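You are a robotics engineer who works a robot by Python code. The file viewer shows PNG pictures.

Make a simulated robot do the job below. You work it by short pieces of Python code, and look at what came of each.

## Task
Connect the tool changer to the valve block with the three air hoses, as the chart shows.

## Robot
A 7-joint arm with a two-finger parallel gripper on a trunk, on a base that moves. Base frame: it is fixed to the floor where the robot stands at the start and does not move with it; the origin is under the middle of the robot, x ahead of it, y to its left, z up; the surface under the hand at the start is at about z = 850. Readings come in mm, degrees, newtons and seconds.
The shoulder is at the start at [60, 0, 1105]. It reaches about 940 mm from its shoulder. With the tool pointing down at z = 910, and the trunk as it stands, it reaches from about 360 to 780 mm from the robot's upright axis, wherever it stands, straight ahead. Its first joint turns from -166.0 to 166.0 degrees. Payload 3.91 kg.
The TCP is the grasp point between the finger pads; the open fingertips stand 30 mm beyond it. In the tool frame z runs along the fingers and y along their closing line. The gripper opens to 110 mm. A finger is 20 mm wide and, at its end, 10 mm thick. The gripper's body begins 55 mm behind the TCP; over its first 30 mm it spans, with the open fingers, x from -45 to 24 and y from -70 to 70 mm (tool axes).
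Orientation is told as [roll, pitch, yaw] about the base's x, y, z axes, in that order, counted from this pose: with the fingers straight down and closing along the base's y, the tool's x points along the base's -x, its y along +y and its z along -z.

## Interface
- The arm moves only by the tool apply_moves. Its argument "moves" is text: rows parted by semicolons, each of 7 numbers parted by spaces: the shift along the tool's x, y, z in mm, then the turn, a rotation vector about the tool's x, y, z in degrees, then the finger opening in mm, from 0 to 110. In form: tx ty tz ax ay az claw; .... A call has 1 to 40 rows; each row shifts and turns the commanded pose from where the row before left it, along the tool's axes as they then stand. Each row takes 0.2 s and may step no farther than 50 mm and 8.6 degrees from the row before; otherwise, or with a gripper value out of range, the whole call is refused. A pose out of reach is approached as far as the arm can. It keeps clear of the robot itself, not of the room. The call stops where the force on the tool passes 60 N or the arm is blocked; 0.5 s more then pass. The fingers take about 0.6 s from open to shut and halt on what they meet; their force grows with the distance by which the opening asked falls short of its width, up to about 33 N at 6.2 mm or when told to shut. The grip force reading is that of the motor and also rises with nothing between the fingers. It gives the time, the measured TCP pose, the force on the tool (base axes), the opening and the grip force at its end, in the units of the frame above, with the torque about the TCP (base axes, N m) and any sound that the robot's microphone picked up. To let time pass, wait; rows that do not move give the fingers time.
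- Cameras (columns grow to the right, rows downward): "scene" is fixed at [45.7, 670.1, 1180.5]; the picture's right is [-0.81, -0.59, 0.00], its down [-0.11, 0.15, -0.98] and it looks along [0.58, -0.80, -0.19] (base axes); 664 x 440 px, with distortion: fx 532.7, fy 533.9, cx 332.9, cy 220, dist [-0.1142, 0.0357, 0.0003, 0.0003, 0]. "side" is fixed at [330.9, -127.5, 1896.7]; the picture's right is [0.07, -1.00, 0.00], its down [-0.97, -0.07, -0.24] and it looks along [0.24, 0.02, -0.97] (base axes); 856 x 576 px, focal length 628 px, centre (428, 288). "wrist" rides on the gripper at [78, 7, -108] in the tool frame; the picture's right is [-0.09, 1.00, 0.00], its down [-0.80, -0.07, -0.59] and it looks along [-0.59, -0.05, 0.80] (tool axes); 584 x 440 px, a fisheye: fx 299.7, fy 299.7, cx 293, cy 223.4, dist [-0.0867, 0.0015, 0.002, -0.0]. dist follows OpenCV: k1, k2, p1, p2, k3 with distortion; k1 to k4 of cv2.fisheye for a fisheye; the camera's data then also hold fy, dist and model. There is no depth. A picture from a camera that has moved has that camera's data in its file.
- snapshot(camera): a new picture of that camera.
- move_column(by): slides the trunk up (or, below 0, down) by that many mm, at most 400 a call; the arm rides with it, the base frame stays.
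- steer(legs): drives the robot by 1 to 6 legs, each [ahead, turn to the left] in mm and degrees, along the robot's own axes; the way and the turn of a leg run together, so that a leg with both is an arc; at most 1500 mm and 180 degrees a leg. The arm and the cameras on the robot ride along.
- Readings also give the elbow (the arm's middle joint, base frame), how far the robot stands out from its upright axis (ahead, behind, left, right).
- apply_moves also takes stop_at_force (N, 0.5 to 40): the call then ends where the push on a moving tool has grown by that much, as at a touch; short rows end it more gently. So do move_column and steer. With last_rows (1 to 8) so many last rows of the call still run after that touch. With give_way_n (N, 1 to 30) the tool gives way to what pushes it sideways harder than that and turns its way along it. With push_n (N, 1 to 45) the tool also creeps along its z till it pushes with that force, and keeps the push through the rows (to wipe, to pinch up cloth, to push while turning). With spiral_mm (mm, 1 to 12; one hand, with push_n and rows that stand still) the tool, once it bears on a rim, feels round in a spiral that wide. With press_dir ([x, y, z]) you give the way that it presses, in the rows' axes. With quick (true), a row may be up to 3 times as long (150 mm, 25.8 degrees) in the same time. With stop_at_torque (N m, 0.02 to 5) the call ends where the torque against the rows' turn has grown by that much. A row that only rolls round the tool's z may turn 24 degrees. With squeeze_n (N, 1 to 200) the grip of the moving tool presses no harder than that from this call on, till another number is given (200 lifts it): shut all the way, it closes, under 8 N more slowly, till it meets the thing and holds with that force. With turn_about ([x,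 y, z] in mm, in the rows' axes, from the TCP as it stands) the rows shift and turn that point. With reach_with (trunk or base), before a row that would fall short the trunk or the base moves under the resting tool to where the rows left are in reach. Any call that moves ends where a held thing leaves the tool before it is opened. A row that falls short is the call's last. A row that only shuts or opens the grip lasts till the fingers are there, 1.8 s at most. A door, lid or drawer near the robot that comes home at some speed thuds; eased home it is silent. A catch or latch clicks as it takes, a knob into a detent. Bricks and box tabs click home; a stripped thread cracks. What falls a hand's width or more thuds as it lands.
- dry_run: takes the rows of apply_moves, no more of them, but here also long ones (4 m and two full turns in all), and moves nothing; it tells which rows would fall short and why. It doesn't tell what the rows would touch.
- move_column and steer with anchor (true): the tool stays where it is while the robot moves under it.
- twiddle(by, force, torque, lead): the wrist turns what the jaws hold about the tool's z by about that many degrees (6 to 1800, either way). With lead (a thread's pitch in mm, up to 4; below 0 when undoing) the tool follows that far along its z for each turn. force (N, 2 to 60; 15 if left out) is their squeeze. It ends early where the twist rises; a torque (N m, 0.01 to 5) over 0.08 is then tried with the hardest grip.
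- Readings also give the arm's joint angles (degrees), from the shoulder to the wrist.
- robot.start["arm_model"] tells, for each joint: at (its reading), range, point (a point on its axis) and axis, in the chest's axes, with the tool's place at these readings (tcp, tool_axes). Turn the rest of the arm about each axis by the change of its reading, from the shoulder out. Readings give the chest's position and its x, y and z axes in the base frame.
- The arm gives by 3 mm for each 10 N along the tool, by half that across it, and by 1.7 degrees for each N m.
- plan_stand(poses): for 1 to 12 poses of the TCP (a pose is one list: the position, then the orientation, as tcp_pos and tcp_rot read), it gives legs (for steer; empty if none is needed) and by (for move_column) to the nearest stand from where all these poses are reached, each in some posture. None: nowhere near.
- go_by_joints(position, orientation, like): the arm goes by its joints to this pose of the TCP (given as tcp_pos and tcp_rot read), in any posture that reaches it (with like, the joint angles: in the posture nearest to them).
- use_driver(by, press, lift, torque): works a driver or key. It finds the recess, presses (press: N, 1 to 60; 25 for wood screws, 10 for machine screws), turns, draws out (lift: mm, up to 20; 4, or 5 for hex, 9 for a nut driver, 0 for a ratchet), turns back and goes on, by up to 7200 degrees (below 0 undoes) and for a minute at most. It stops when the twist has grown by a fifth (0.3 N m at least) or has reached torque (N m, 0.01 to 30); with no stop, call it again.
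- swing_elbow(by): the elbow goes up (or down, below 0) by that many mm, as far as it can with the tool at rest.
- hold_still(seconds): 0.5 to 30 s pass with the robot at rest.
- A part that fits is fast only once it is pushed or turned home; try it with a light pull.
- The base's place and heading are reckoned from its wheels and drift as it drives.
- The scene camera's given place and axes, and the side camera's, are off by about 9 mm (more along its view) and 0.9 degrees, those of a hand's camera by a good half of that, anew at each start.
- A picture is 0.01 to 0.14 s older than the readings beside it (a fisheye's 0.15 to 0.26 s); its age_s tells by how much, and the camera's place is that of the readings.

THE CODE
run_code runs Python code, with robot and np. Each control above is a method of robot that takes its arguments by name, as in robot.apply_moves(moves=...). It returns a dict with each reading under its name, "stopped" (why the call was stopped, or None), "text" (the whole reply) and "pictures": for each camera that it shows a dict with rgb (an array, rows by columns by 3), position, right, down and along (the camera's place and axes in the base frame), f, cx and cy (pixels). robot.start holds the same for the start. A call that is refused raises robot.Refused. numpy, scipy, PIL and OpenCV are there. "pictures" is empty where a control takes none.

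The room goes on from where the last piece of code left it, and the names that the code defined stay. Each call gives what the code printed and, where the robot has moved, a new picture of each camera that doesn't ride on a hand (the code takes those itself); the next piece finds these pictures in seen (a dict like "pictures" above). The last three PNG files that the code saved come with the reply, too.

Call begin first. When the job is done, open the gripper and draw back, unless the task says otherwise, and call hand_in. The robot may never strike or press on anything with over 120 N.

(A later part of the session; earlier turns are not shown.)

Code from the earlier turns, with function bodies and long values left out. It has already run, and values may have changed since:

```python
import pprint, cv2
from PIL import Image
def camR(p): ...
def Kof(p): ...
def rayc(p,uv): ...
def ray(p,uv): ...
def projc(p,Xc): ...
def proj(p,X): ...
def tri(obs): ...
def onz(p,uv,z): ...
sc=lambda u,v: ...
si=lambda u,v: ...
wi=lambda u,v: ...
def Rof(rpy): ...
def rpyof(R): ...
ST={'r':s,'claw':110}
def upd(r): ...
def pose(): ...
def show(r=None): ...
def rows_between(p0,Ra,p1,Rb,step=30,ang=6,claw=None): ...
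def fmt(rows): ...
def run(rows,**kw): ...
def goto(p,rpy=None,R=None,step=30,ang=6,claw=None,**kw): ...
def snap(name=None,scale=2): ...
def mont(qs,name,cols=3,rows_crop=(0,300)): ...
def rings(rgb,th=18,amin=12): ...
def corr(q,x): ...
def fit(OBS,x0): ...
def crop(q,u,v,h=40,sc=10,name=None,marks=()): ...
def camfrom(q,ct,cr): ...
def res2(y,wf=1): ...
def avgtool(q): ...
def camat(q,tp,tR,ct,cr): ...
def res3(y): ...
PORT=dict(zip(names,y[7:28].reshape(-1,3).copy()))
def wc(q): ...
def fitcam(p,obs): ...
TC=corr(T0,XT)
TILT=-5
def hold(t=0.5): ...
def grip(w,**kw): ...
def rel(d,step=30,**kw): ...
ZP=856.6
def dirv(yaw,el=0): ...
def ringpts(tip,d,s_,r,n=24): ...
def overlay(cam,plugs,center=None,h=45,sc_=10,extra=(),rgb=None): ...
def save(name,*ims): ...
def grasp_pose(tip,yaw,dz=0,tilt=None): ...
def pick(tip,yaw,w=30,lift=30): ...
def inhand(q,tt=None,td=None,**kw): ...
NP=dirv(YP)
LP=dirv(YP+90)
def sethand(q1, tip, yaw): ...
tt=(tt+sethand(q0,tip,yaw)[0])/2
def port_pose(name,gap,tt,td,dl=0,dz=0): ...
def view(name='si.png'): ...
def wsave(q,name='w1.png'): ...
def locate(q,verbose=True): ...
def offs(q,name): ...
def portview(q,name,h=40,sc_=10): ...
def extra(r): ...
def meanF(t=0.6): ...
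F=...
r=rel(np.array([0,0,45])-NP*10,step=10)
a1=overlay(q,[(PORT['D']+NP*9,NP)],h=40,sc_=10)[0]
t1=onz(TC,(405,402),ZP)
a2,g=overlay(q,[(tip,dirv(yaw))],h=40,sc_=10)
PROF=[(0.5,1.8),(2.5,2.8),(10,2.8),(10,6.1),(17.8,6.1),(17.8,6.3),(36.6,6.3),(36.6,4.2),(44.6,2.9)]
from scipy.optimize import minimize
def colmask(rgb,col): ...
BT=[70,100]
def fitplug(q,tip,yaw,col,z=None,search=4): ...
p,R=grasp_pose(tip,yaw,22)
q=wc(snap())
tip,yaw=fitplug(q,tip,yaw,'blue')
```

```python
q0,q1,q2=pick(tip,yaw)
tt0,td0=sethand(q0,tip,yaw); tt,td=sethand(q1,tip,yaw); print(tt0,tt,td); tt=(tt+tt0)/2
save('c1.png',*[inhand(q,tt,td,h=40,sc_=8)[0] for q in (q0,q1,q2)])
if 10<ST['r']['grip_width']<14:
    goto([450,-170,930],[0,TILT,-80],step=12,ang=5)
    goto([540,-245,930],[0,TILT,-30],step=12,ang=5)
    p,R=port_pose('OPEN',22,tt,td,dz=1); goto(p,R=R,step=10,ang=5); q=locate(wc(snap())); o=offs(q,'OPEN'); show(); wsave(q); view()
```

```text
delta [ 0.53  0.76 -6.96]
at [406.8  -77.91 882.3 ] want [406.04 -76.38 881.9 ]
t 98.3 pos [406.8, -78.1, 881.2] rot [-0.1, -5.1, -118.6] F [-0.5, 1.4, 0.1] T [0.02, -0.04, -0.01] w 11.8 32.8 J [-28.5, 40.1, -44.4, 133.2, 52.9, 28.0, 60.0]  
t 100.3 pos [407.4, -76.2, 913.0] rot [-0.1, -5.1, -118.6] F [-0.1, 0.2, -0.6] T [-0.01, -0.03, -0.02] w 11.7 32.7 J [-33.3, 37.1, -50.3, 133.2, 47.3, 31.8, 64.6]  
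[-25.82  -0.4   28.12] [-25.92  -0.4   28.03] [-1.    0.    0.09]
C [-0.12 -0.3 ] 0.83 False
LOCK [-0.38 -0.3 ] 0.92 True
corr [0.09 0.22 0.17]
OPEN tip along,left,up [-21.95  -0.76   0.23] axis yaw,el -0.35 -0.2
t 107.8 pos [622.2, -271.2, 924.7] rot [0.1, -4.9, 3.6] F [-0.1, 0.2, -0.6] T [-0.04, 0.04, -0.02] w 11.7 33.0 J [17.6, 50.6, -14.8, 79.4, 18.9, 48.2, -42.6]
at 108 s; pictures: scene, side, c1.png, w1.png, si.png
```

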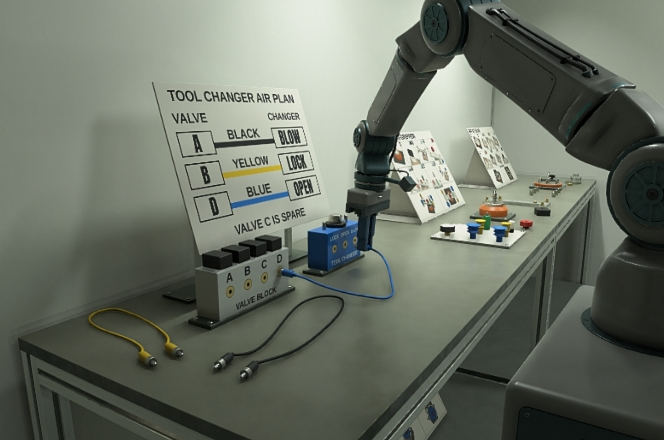

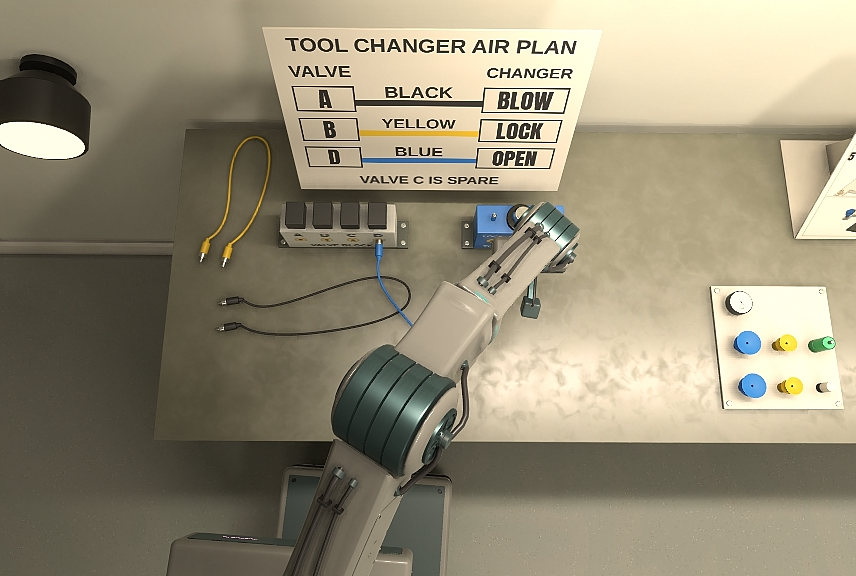

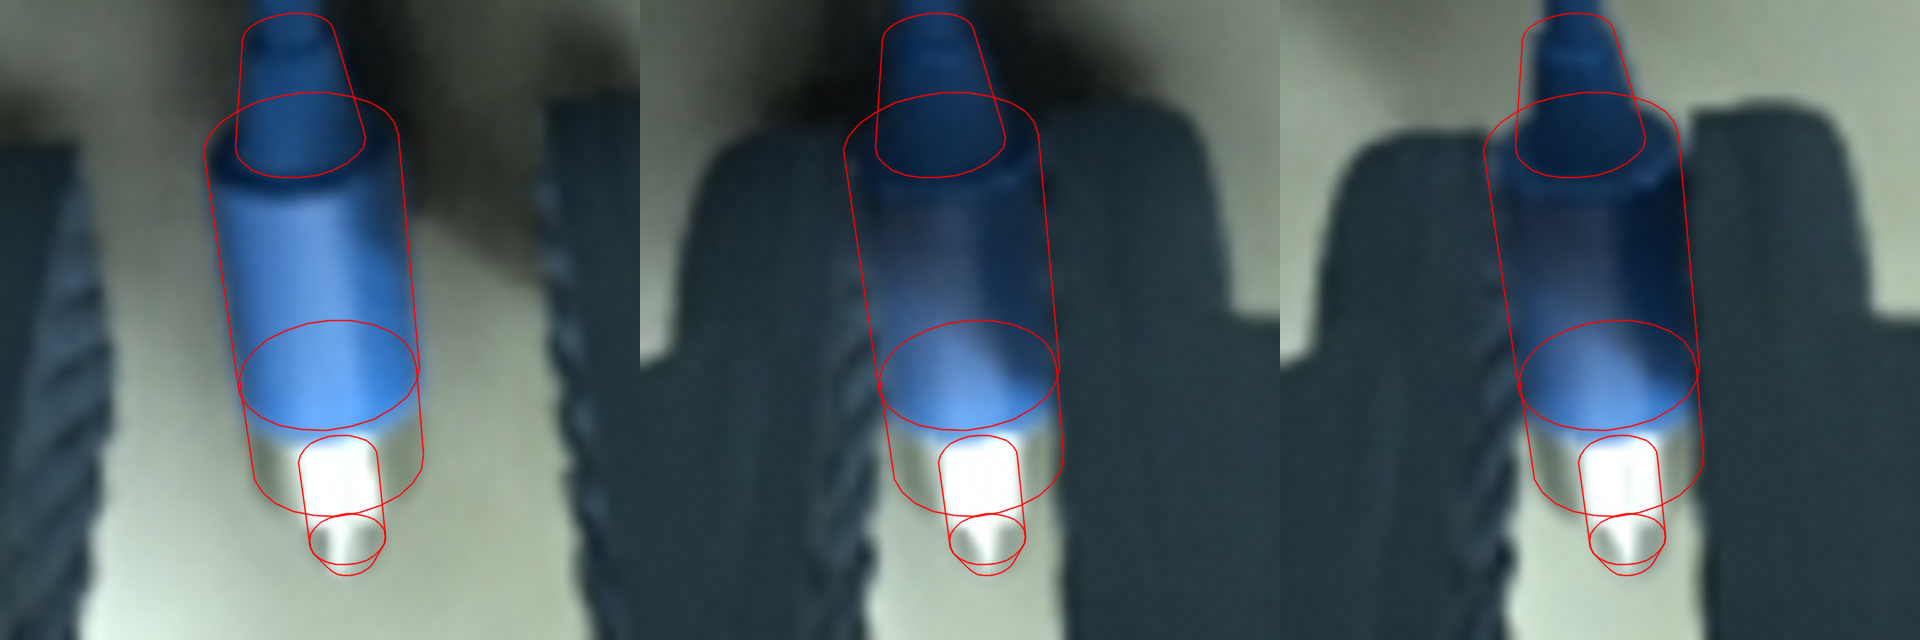

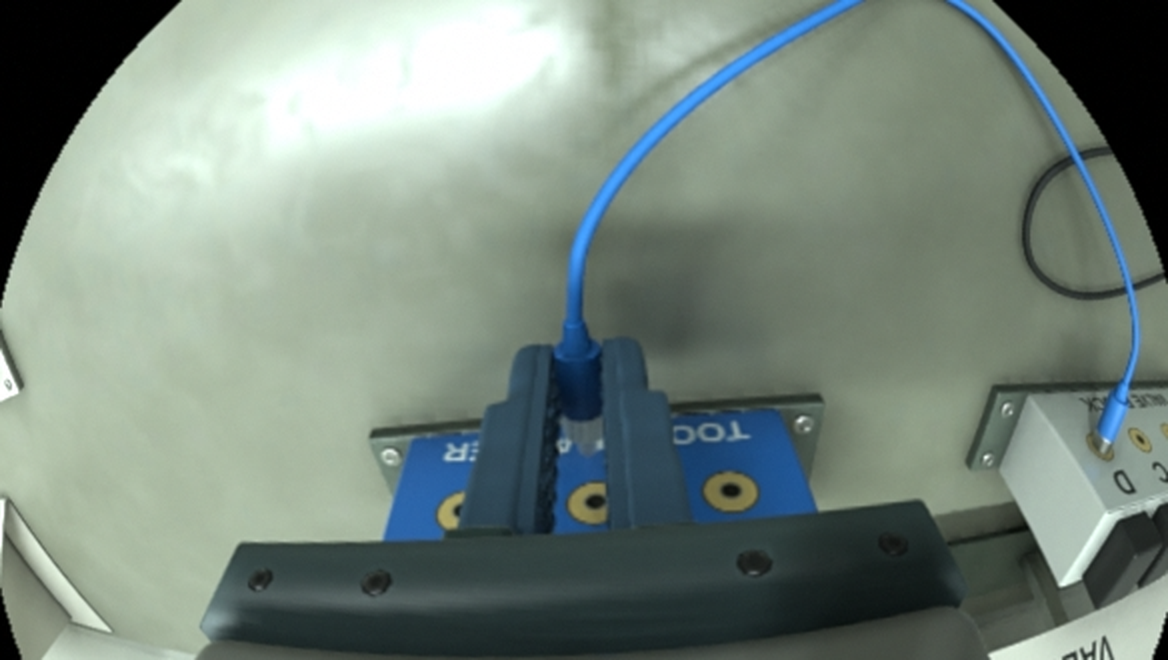

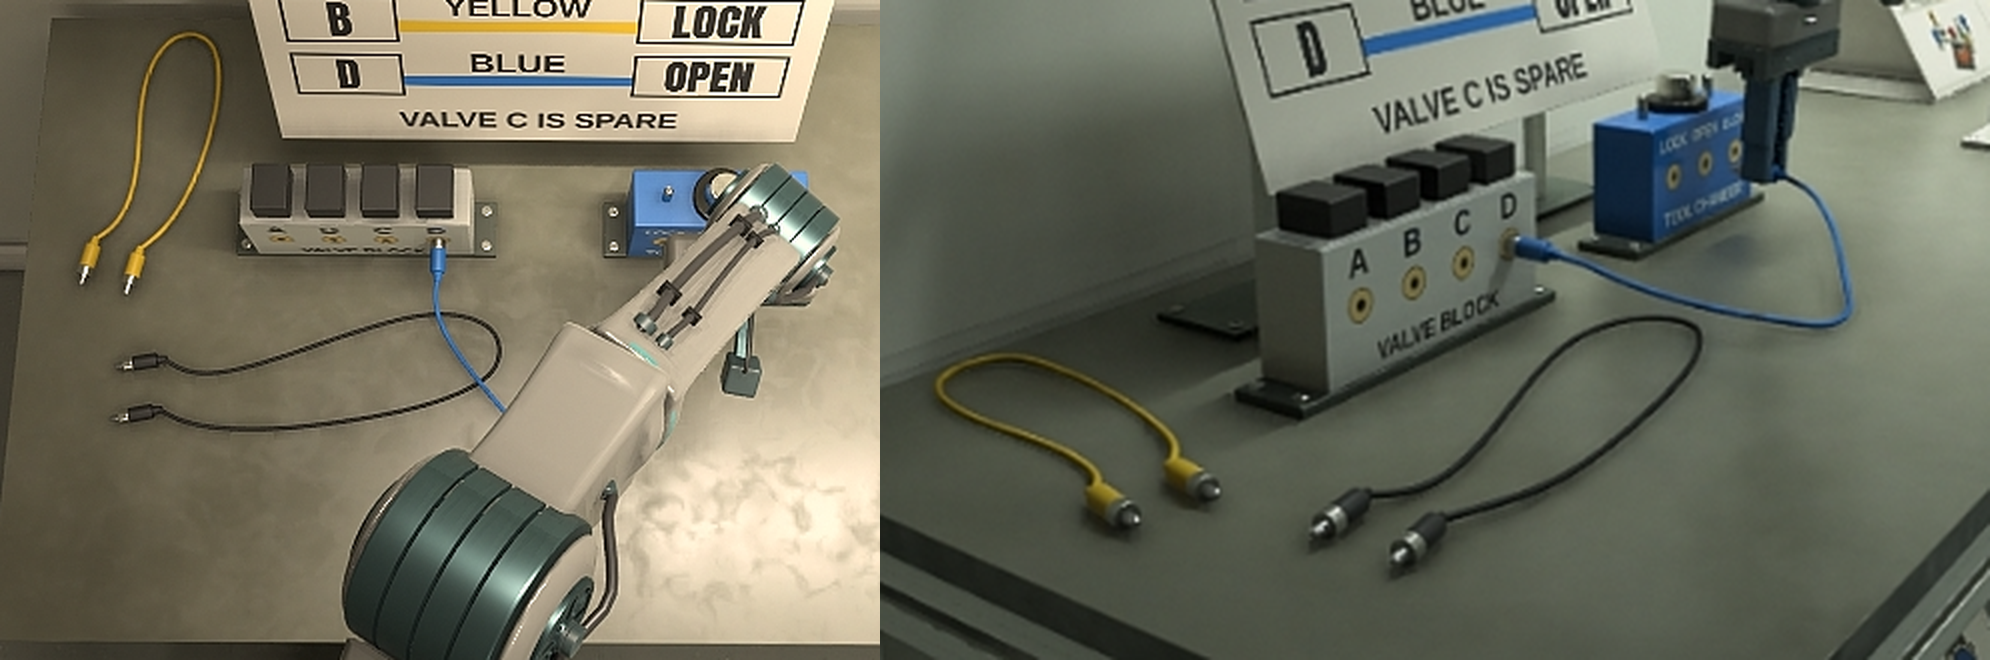

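```python
def pv(q,name): return [portview(q,name,h=36,sc_=9),crop(q,*proj(q,q['tp']+q['tR']@tt-NP*5)[0],h=36,sc=9)[0]]
def align(name,q,gap=5,dl=-0.4,dz=0.7):
    for i in range(3):
        o=offs(q,name); d=NP*(-gap-o[0])+LP*(dl-o[1])+np.array([0,0,dz-o[2]])
        if abs(dl-o[1])<0.5 and abs(dz-o[2])<0.5 and abs(gap+o[0])<2: break
        rel(d,step=4,stop_at_force=4); q=locate(wc(snap()),False)
    return q
def feed(name,dist=16,f=10):
    r=rel(NP*dist,step=1,stop_at_force=f); extra(r); print('F',meanF()); 
    q=locate(wc(snap()),False); o=offs(q,name); return q,o,r
qa=align('OPEN',q)
q,o,r=feed('OPEN')
save('c1.png',pv(qa,'OPEN')[0],*pv(q,'OPEN'))
```

```text
OPEN tip along,left,up [-21.95  -0.76   0.23] axis yaw,el -0.35 -0.2
OPEN tip along,left,up [-3.78  0.31 -0.19] axis yaw,el -0.33 -0.28
OPEN tip along,left,up [-4.49 -0.11  0.55] axis yaw,el -0.34 -0.25
STOPPED stopped in row 13: the force on the tool changed by as much as was asked; the commanded pose now lies on the row's line, as far along as the tool got
  >> stopped in row 13: the force on the tool changed by as much as was asked; the commanded pose now lies on the row's line, as far along as the tool got
F [-2.14  0.77  0.25]
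OPEN tip along,left,up [ 2.86 -0.42  1.22] axis yaw,el -0.07 -0.22
at 115 s; pictures: scene, side, c1.png
```

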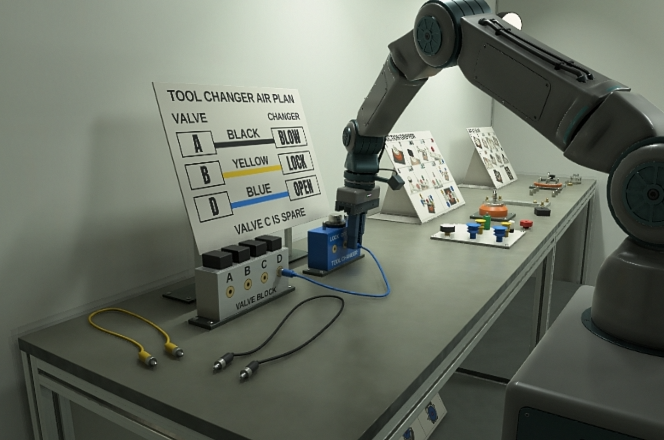

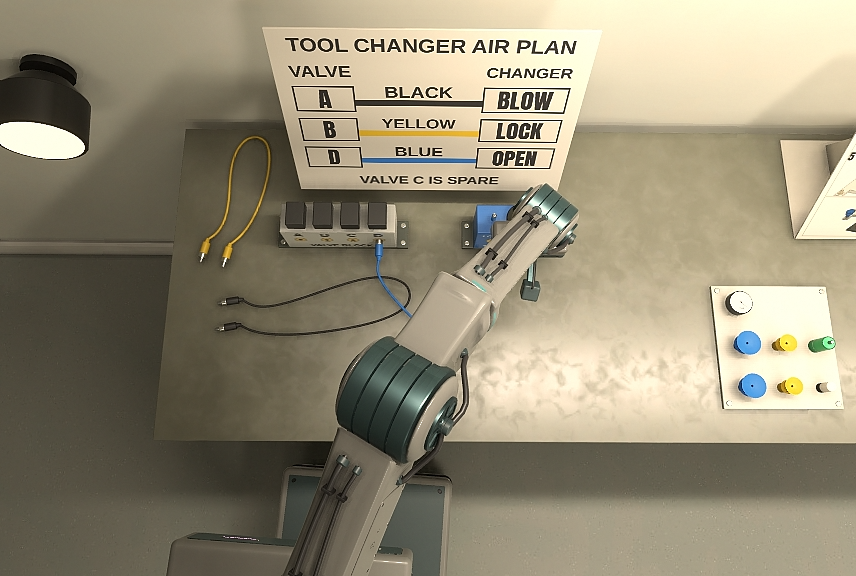

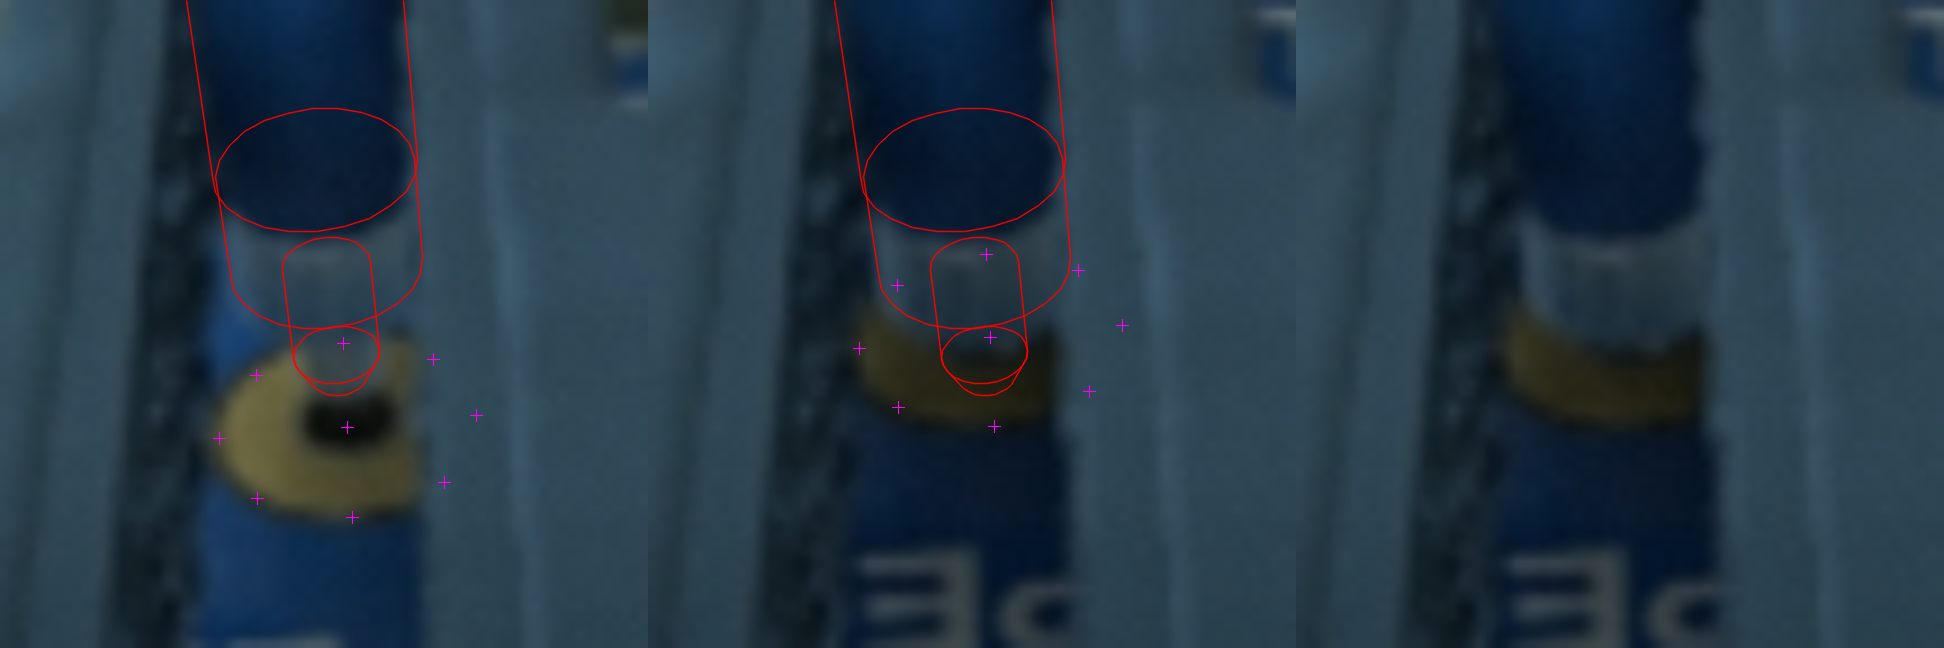

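```python
q,o,r=feed('OPEN',16,25); show()
save('c1.png',*pv(q,'OPEN'))
```

```text
>> heard: snap
F [-24.74   4.5    2.  ]
OPEN tip along,left,up [ 7.63 -0.44  0.98] axis yaw,el 0.06 -1.51
t 119.4 pos [652.9, -269.7, 926.4] rot [0.5, -3.6, 4.0] F [-25.7, 2.4, 2.3] T [0.12, 0.49, 0.1] w 11.7 33.3 J [17.0, 55.5, -15.0, 69.3, 17.8, 54.6, -39.4]
at 119 s; pictures: scene, side, c1.png
```

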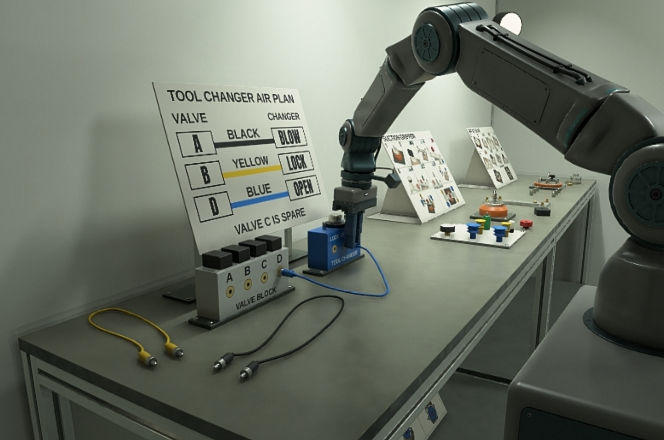

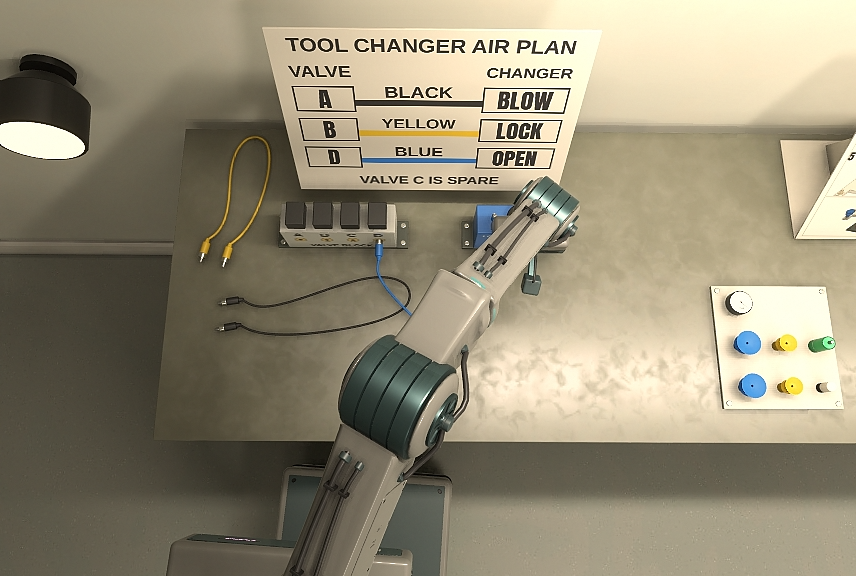

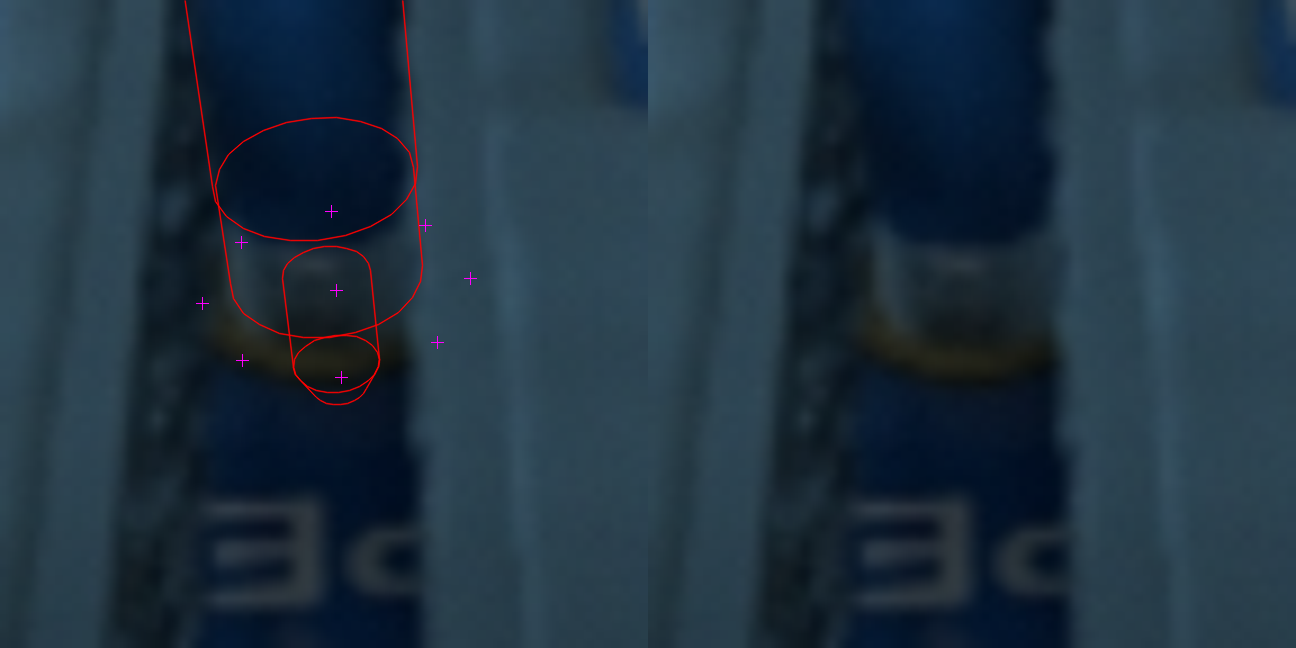

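```python
def pulltest_release(name):
    F=meanF(); rel(-NP*max(0,-F[0]/2.6),step=1.5); F=meanF(); print(F)
    for i in range(8):
        if F[0]>4.5: break
        r=rel(-NP*1.5,step=1.5); extra(r); F=meanF(); print(F)
    q=locate(wc(snap()),False); o=offs(q,name)
    if F[0]<4 or o[0]<6: print('NOT HOLDING'); return False
    rel(NP*(F[0]/2.2+0.7),step=1.5); print(meanF())
    grip(28); r=rel(np.array([0,0,45])-NP*10,step=10); extra(r)
    q=locate(wc(snap()),False)
    save('c0.png',overlay(q,[(PORT[name]+NP*9,NP)],h=36,sc_=9)[0],crop(q,*proj(q,PORT[name]-NP*13)[0],h=36,sc=9)[0]); return True
if pulltest_release('OPEN'):
    goto([560,-200,1000],[0,TILT,4]); goto([530,60,1000],[0,TILT,50]); goto([535,195,935],[0,TILT,100]); q=wc(snap()); show(); wsave(q)
    t1=onz(TC,si(143,549),ZP); t2=onz(TC,si(215,540),ZP); d=t1-t2; yaw=np.degrees(np.arctan2(d[1],d[0])); tip=t1; print(tip,yaw)
    a,g=overlay(q,[(tip,dirv(yaw))],h=40); save('c1.png',a)
```

```text
[-5.57  0.45  0.  ]
[-2.95 -0.05 -0.35]
[ 4.63 -0.28 -0.47]
OPEN tip along,left,up [ 7.56 -0.46  1.11] axis yaw,el -0.03 0.15
[-1.29  2.65  0.63]
t 135.9 pos [533.3, 194.7, 933.5] rot [0.1, -4.8, 100.3] F [-1.0, -0.4, -0.2] T [0.0, 0.02, 0.0] w 27.6 0.1 J [-11.6, 37.5, 11.7, 103.8, -3.8, 38.6, -76.4]  
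[536.55 232.28 856.6 ] 101.7609330998496
at 136 s; pictures: scene, side, c0.png, w1.png, c1.png
```

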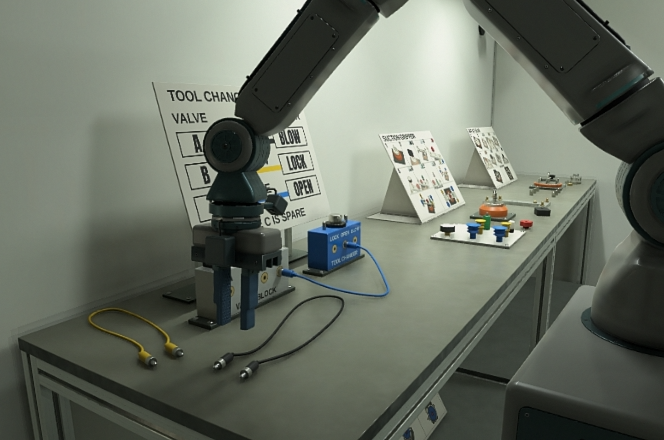

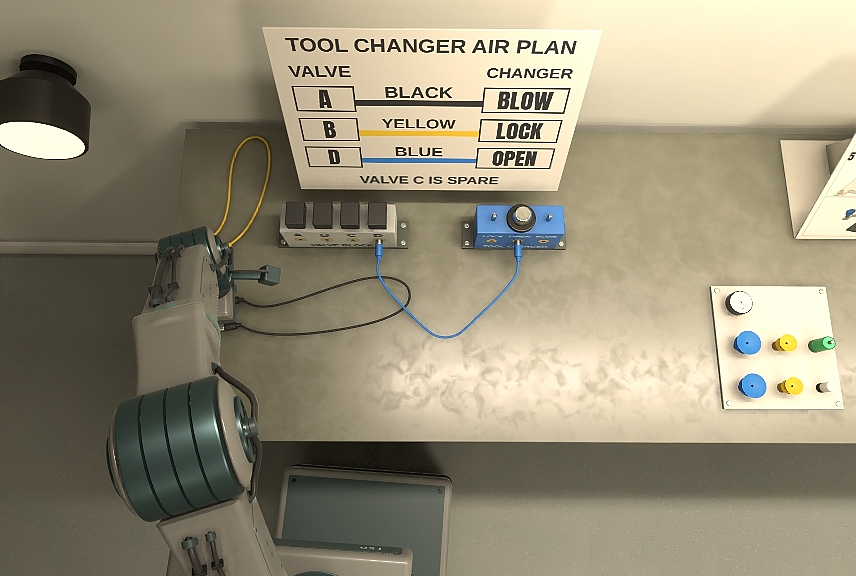

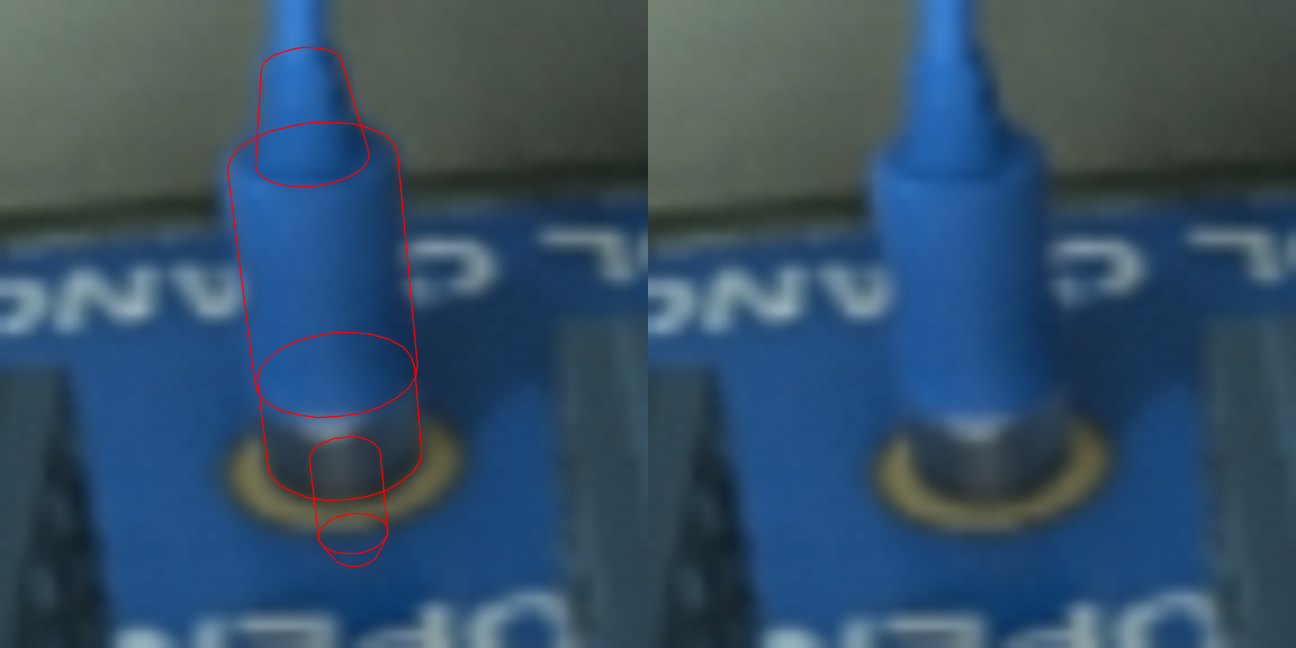

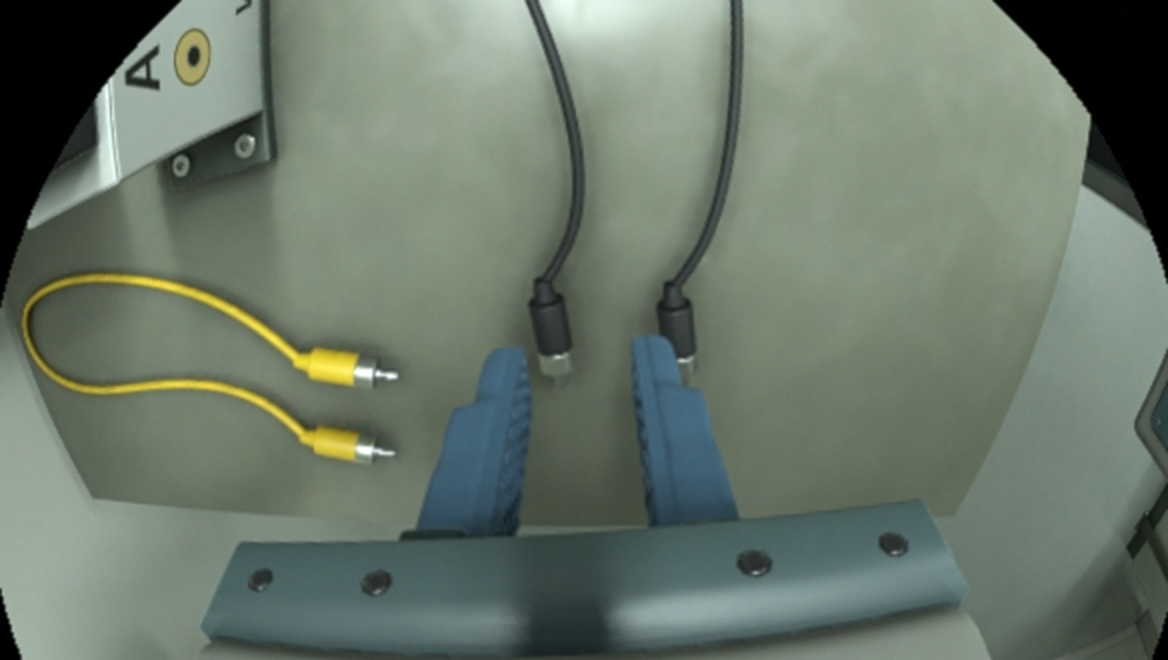

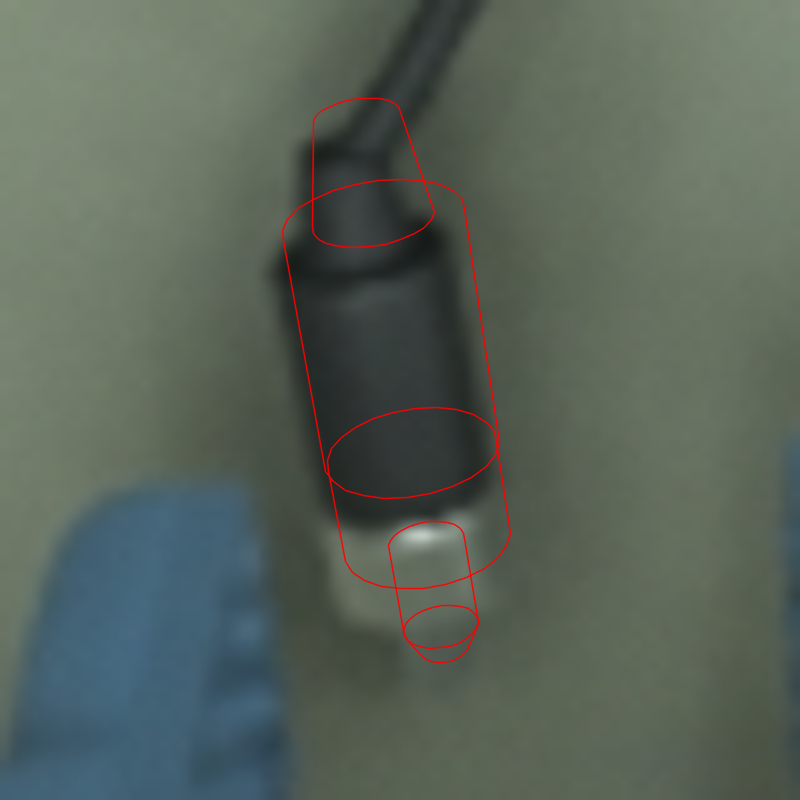

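```python
_cm=colmask
def colmask(rgb,col):
    if col!='black': return _cm(rgb,col)
    im=cv2.GaussianBlur(rgb.astype(float),(0,0),1.5); R_,G_,B_=im[...,0],im[...,1],im[...,2]; S=im.sum(2)+30
    return np.clip((0.062-(G_-B_)/S)/0.05,0,1)*np.clip((0.08-(B_-R_)/S)/0.03,0,1)*np.clip((105-im.mean(2))/25,0,1)
tip,yaw=fitplug(q,tip,yaw,'black'); print(tip,yaw); a0=overlay(q,[(tip,dirv(yaw))],h=40,sc_=8)[0]
p,R=grasp_pose(tip,yaw,22); goto(p,R=R,claw=30); q=wc(snap())
tip,yaw=fitplug(q,tip,yaw,'black'); print(tip,yaw)
a,g=crop(q,*proj(q,tip-dirv(yaw)*22)[0],h=40,sc=8)
save('c1.png',a0,overlay(q,[(tip,dirv(yaw))],h=40,sc_=8)[0],np.dstack([(colmask(a,'black')*255).astype(np.uint8)]*3))
```

```text
[536.99 234.54 856.6 ] 101.50000481018091
[537.31 234.39 856.6 ] 101.49547432188035
at 138 s; pictures: scene, side, c1.png
```

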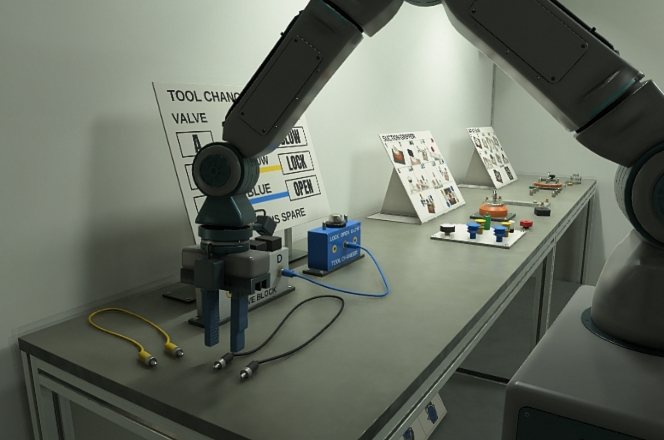

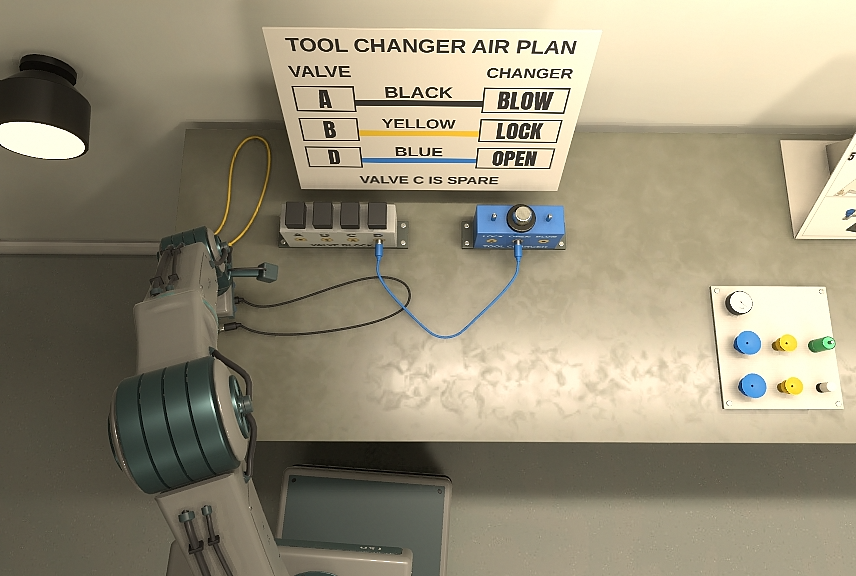

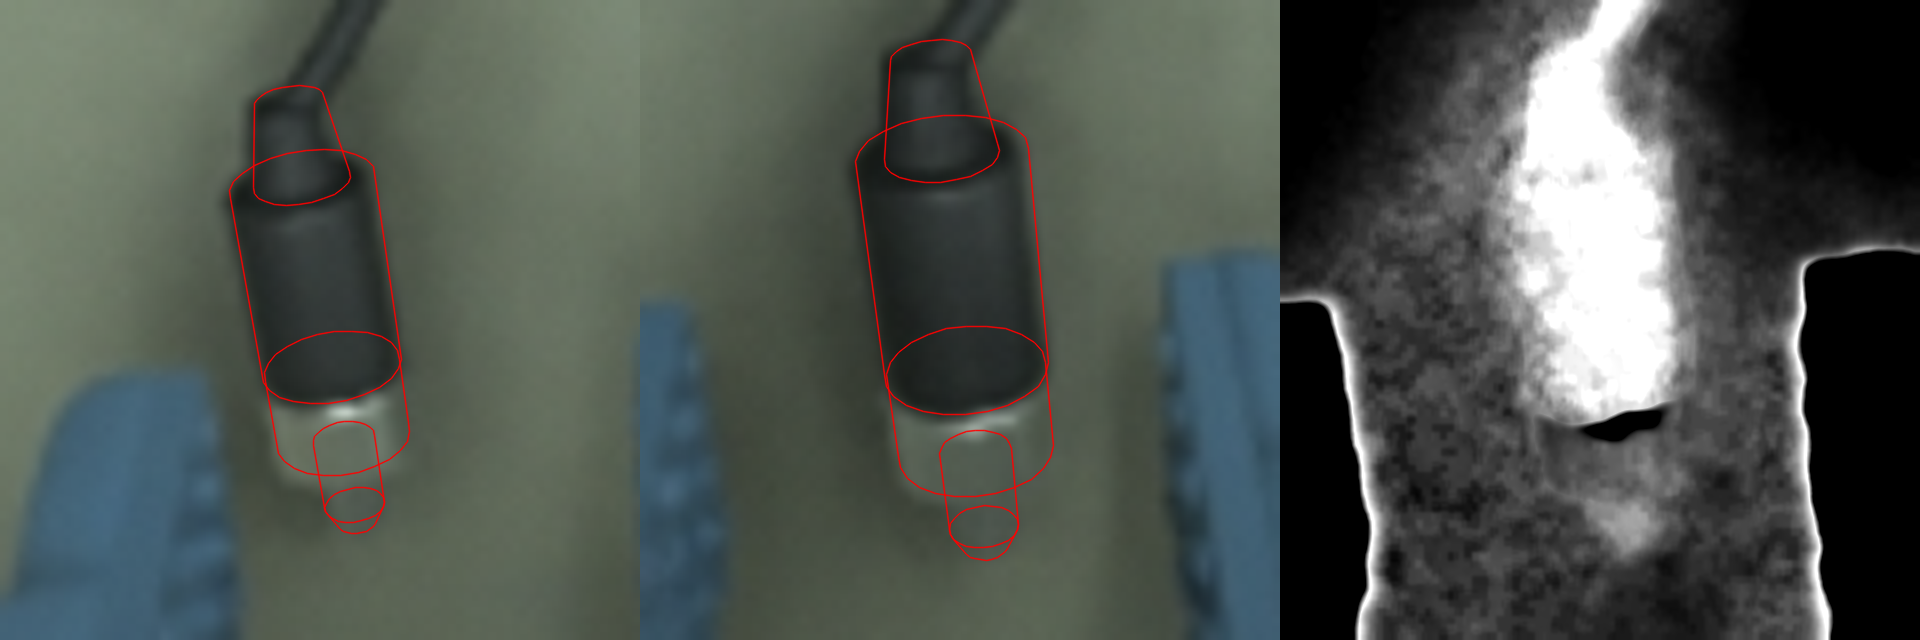

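```python
def pick2(tip,yaw,**kw):
    global tt,td
    q0,q1,q2=pick(tip,yaw,**kw)
    tt0,td0=sethand(q0,tip,yaw); tt,td=sethand(q1,tip,yaw); print(tt0,tt,td); tt=(tt+tt0)/2
    save('c1.png',*[inhand(q,tt,td,h=40,sc_=8)[0] for q in (q0,q1,q2)])
    return 10<ST['r']['grip_width']<14
if pick2(tip,yaw):
    goto([535,220,1000],[0,TILT,95],step=12,ang=5)
    goto([530,220,1110],[0,TILT,70],step=12,ang=5); hold(); show()
```

```text
delta [ 1.17 -0.3  -7.68]
at [543.43 205.37 881.98] want [543.13 205.77 881.9 ]
t 141.7 pos [544.2, 206.3, 881.7] rot [-0.1, -5.0, 101.7] F [-0.1, -0.3, -0.3] T [0.0, 0.02, 0.01] w 11.6 32.6 J [-13.5, 44.4, 10.3, 101.2, -4.1, 34.0, -77.5]  
t 143.7 pos [542.2, 204.7, 911.7] rot [-0.1, -4.9, 101.7] F [0.5, 0.3, 0.8] T [-0.01, 0.0, 0.03] w 11.6 32.9 J [-13.0, 41.1, 10.9, 101.4, -3.8, 37.1, -77.4]  
[-27.33  -0.4   27.88] [-27.2   -0.4   27.88] [-1.    0.    0.09]
off by 3.6 0.4 time: 145.9
tcp_pos: [537.8, 222.2, 1000.5]
tcp_rot: [0.3, -5.1, 94.8]
ft_force: [-0.1, -0.6, 0.2]
wrist_torque: [0.02, 0.03, 0.0]
grip_width: 11.6
grip_force: 32.7
joint angles: [-14.7, 32.3, 11.0, 99.5, -1.3, 47.3, -69.9]
elbow: [281.0, 65.2, 1407.3]
joints allow a turn about the tool's z of: [290.0, -150.0]
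trunk travel left (down, up): [-549.0, 61.0]
robot x, y, heading: [0.7, -0.3, 0.2]
stands out: [597.0, 250.0, 262.0, 258.0]
chest position: [0.6, 0.1, 1104.1]
chest axes: [[1.0, 0.0, 0.0], [0.0, 1.0, -0.0001], [0.0, 0.0001, 1.0]]
t 148.9 pos [528.4, 218.8, 1108.7] rot [-0.1, -5.3, 70.0] F [0.5, 0.0, -0.2] T [-0.01, 0.0, -0.02] w 11.6 33.0 J [-18.6, 22.0, 6.3, 96.0, 1.6, 58.5, -46.5]
at 149 s; pictures: scene, side, c1.png
```

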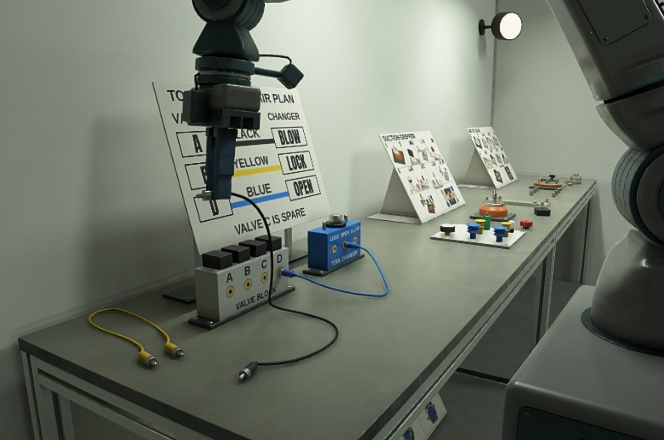

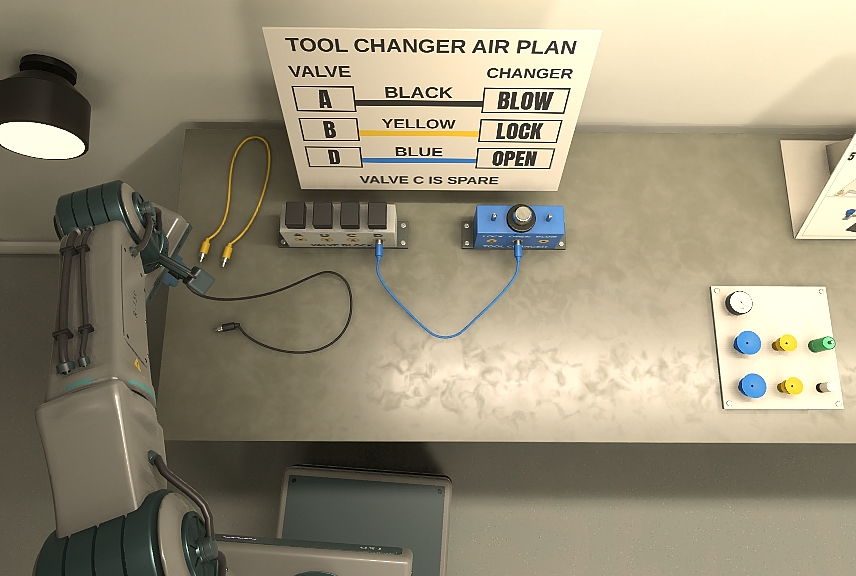

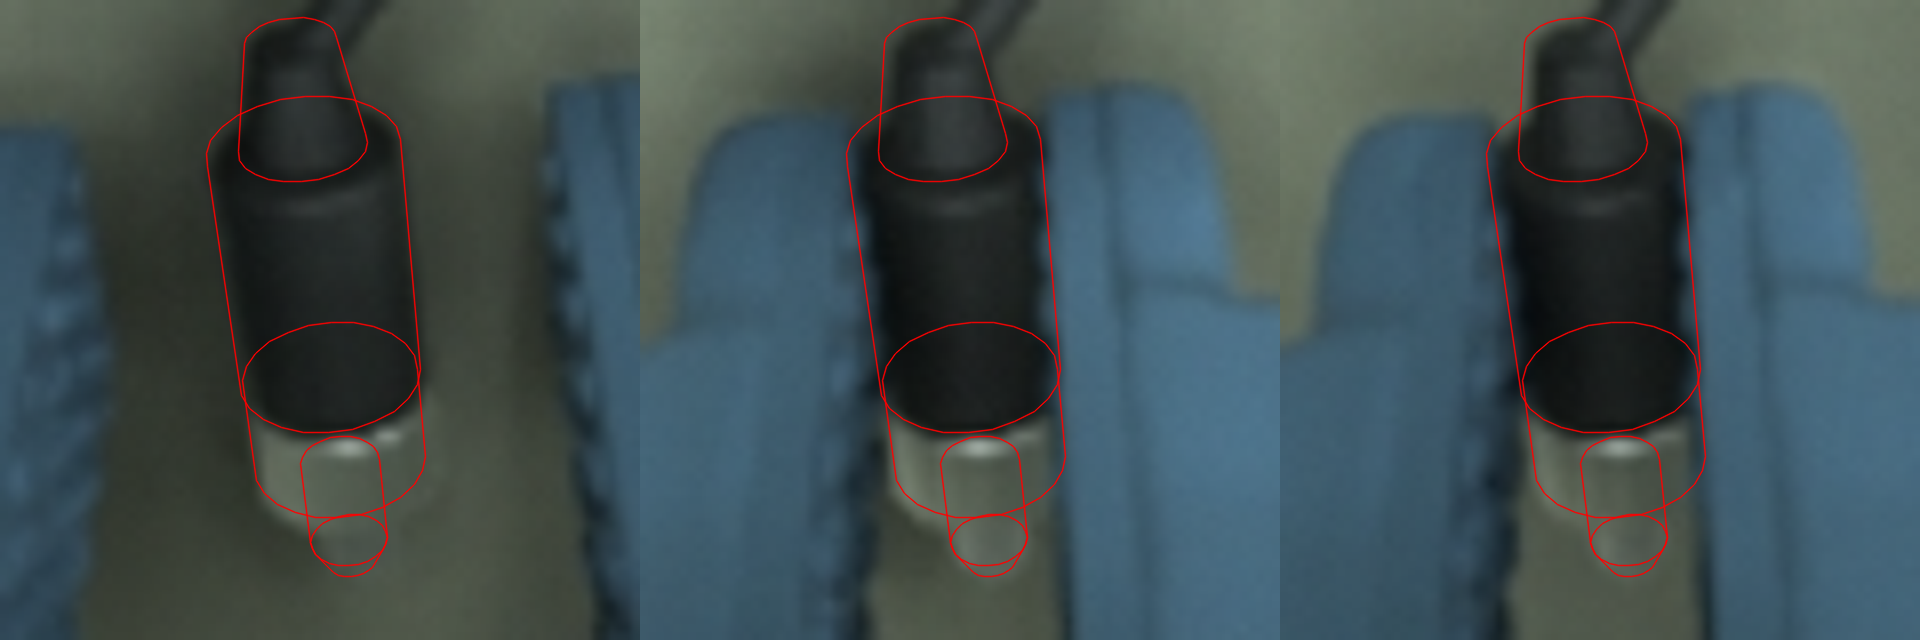

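```python
goto([505,50,1110],[0,TILT,25],step=14,ang=5); view('si0.png')
goto([500,-150,1075],[0,TILT,-5],step=14,ang=5); view('si1.png')
goto([545,-295,990],[0,TILT,-10],step=14,ang=5); show()
p,R=port_pose('BLOW',22,tt,td,dz=1); goto(p,R=R,step=10,ang=5); q=locate(wc(snap())); o=offs(q,'BLOW'); show(); wsave(q)
```

```text
t 159.4 pos [544.9, -295.0, 988.9] rot [-0.2, -5.1, -9.8] F [0.3, -0.5, -0.1] T [0.02, -0.02, -0.03] w 11.6 32.7 J [19.3, 37.8, -17.9, 92.9, 17.4, 47.1, -34.9]  
LOCK [ 0.23 -0.9 ] 0.92 True
BLOW [-2.37 -0.68] 0.69 False
corr [ 0.43 -0.15  0.33]
BLOW tip along,left,up [-21.59   0.42   0.91] axis yaw,el -0.45 0.0
t 162.5 pos [624.3, -314.1, 925.4] rot [0.0, -5.0, 3.5] F [0.6, 0.1, 0.7] T [0.01, 0.01, 0.02] w 11.6 33.2 J [23.0, 53.4, -12.3, 73.1, 16.3, 51.1, -43.6]
at 162 s; pictures: scene, side, si0.png, si1.png, w1.png
```

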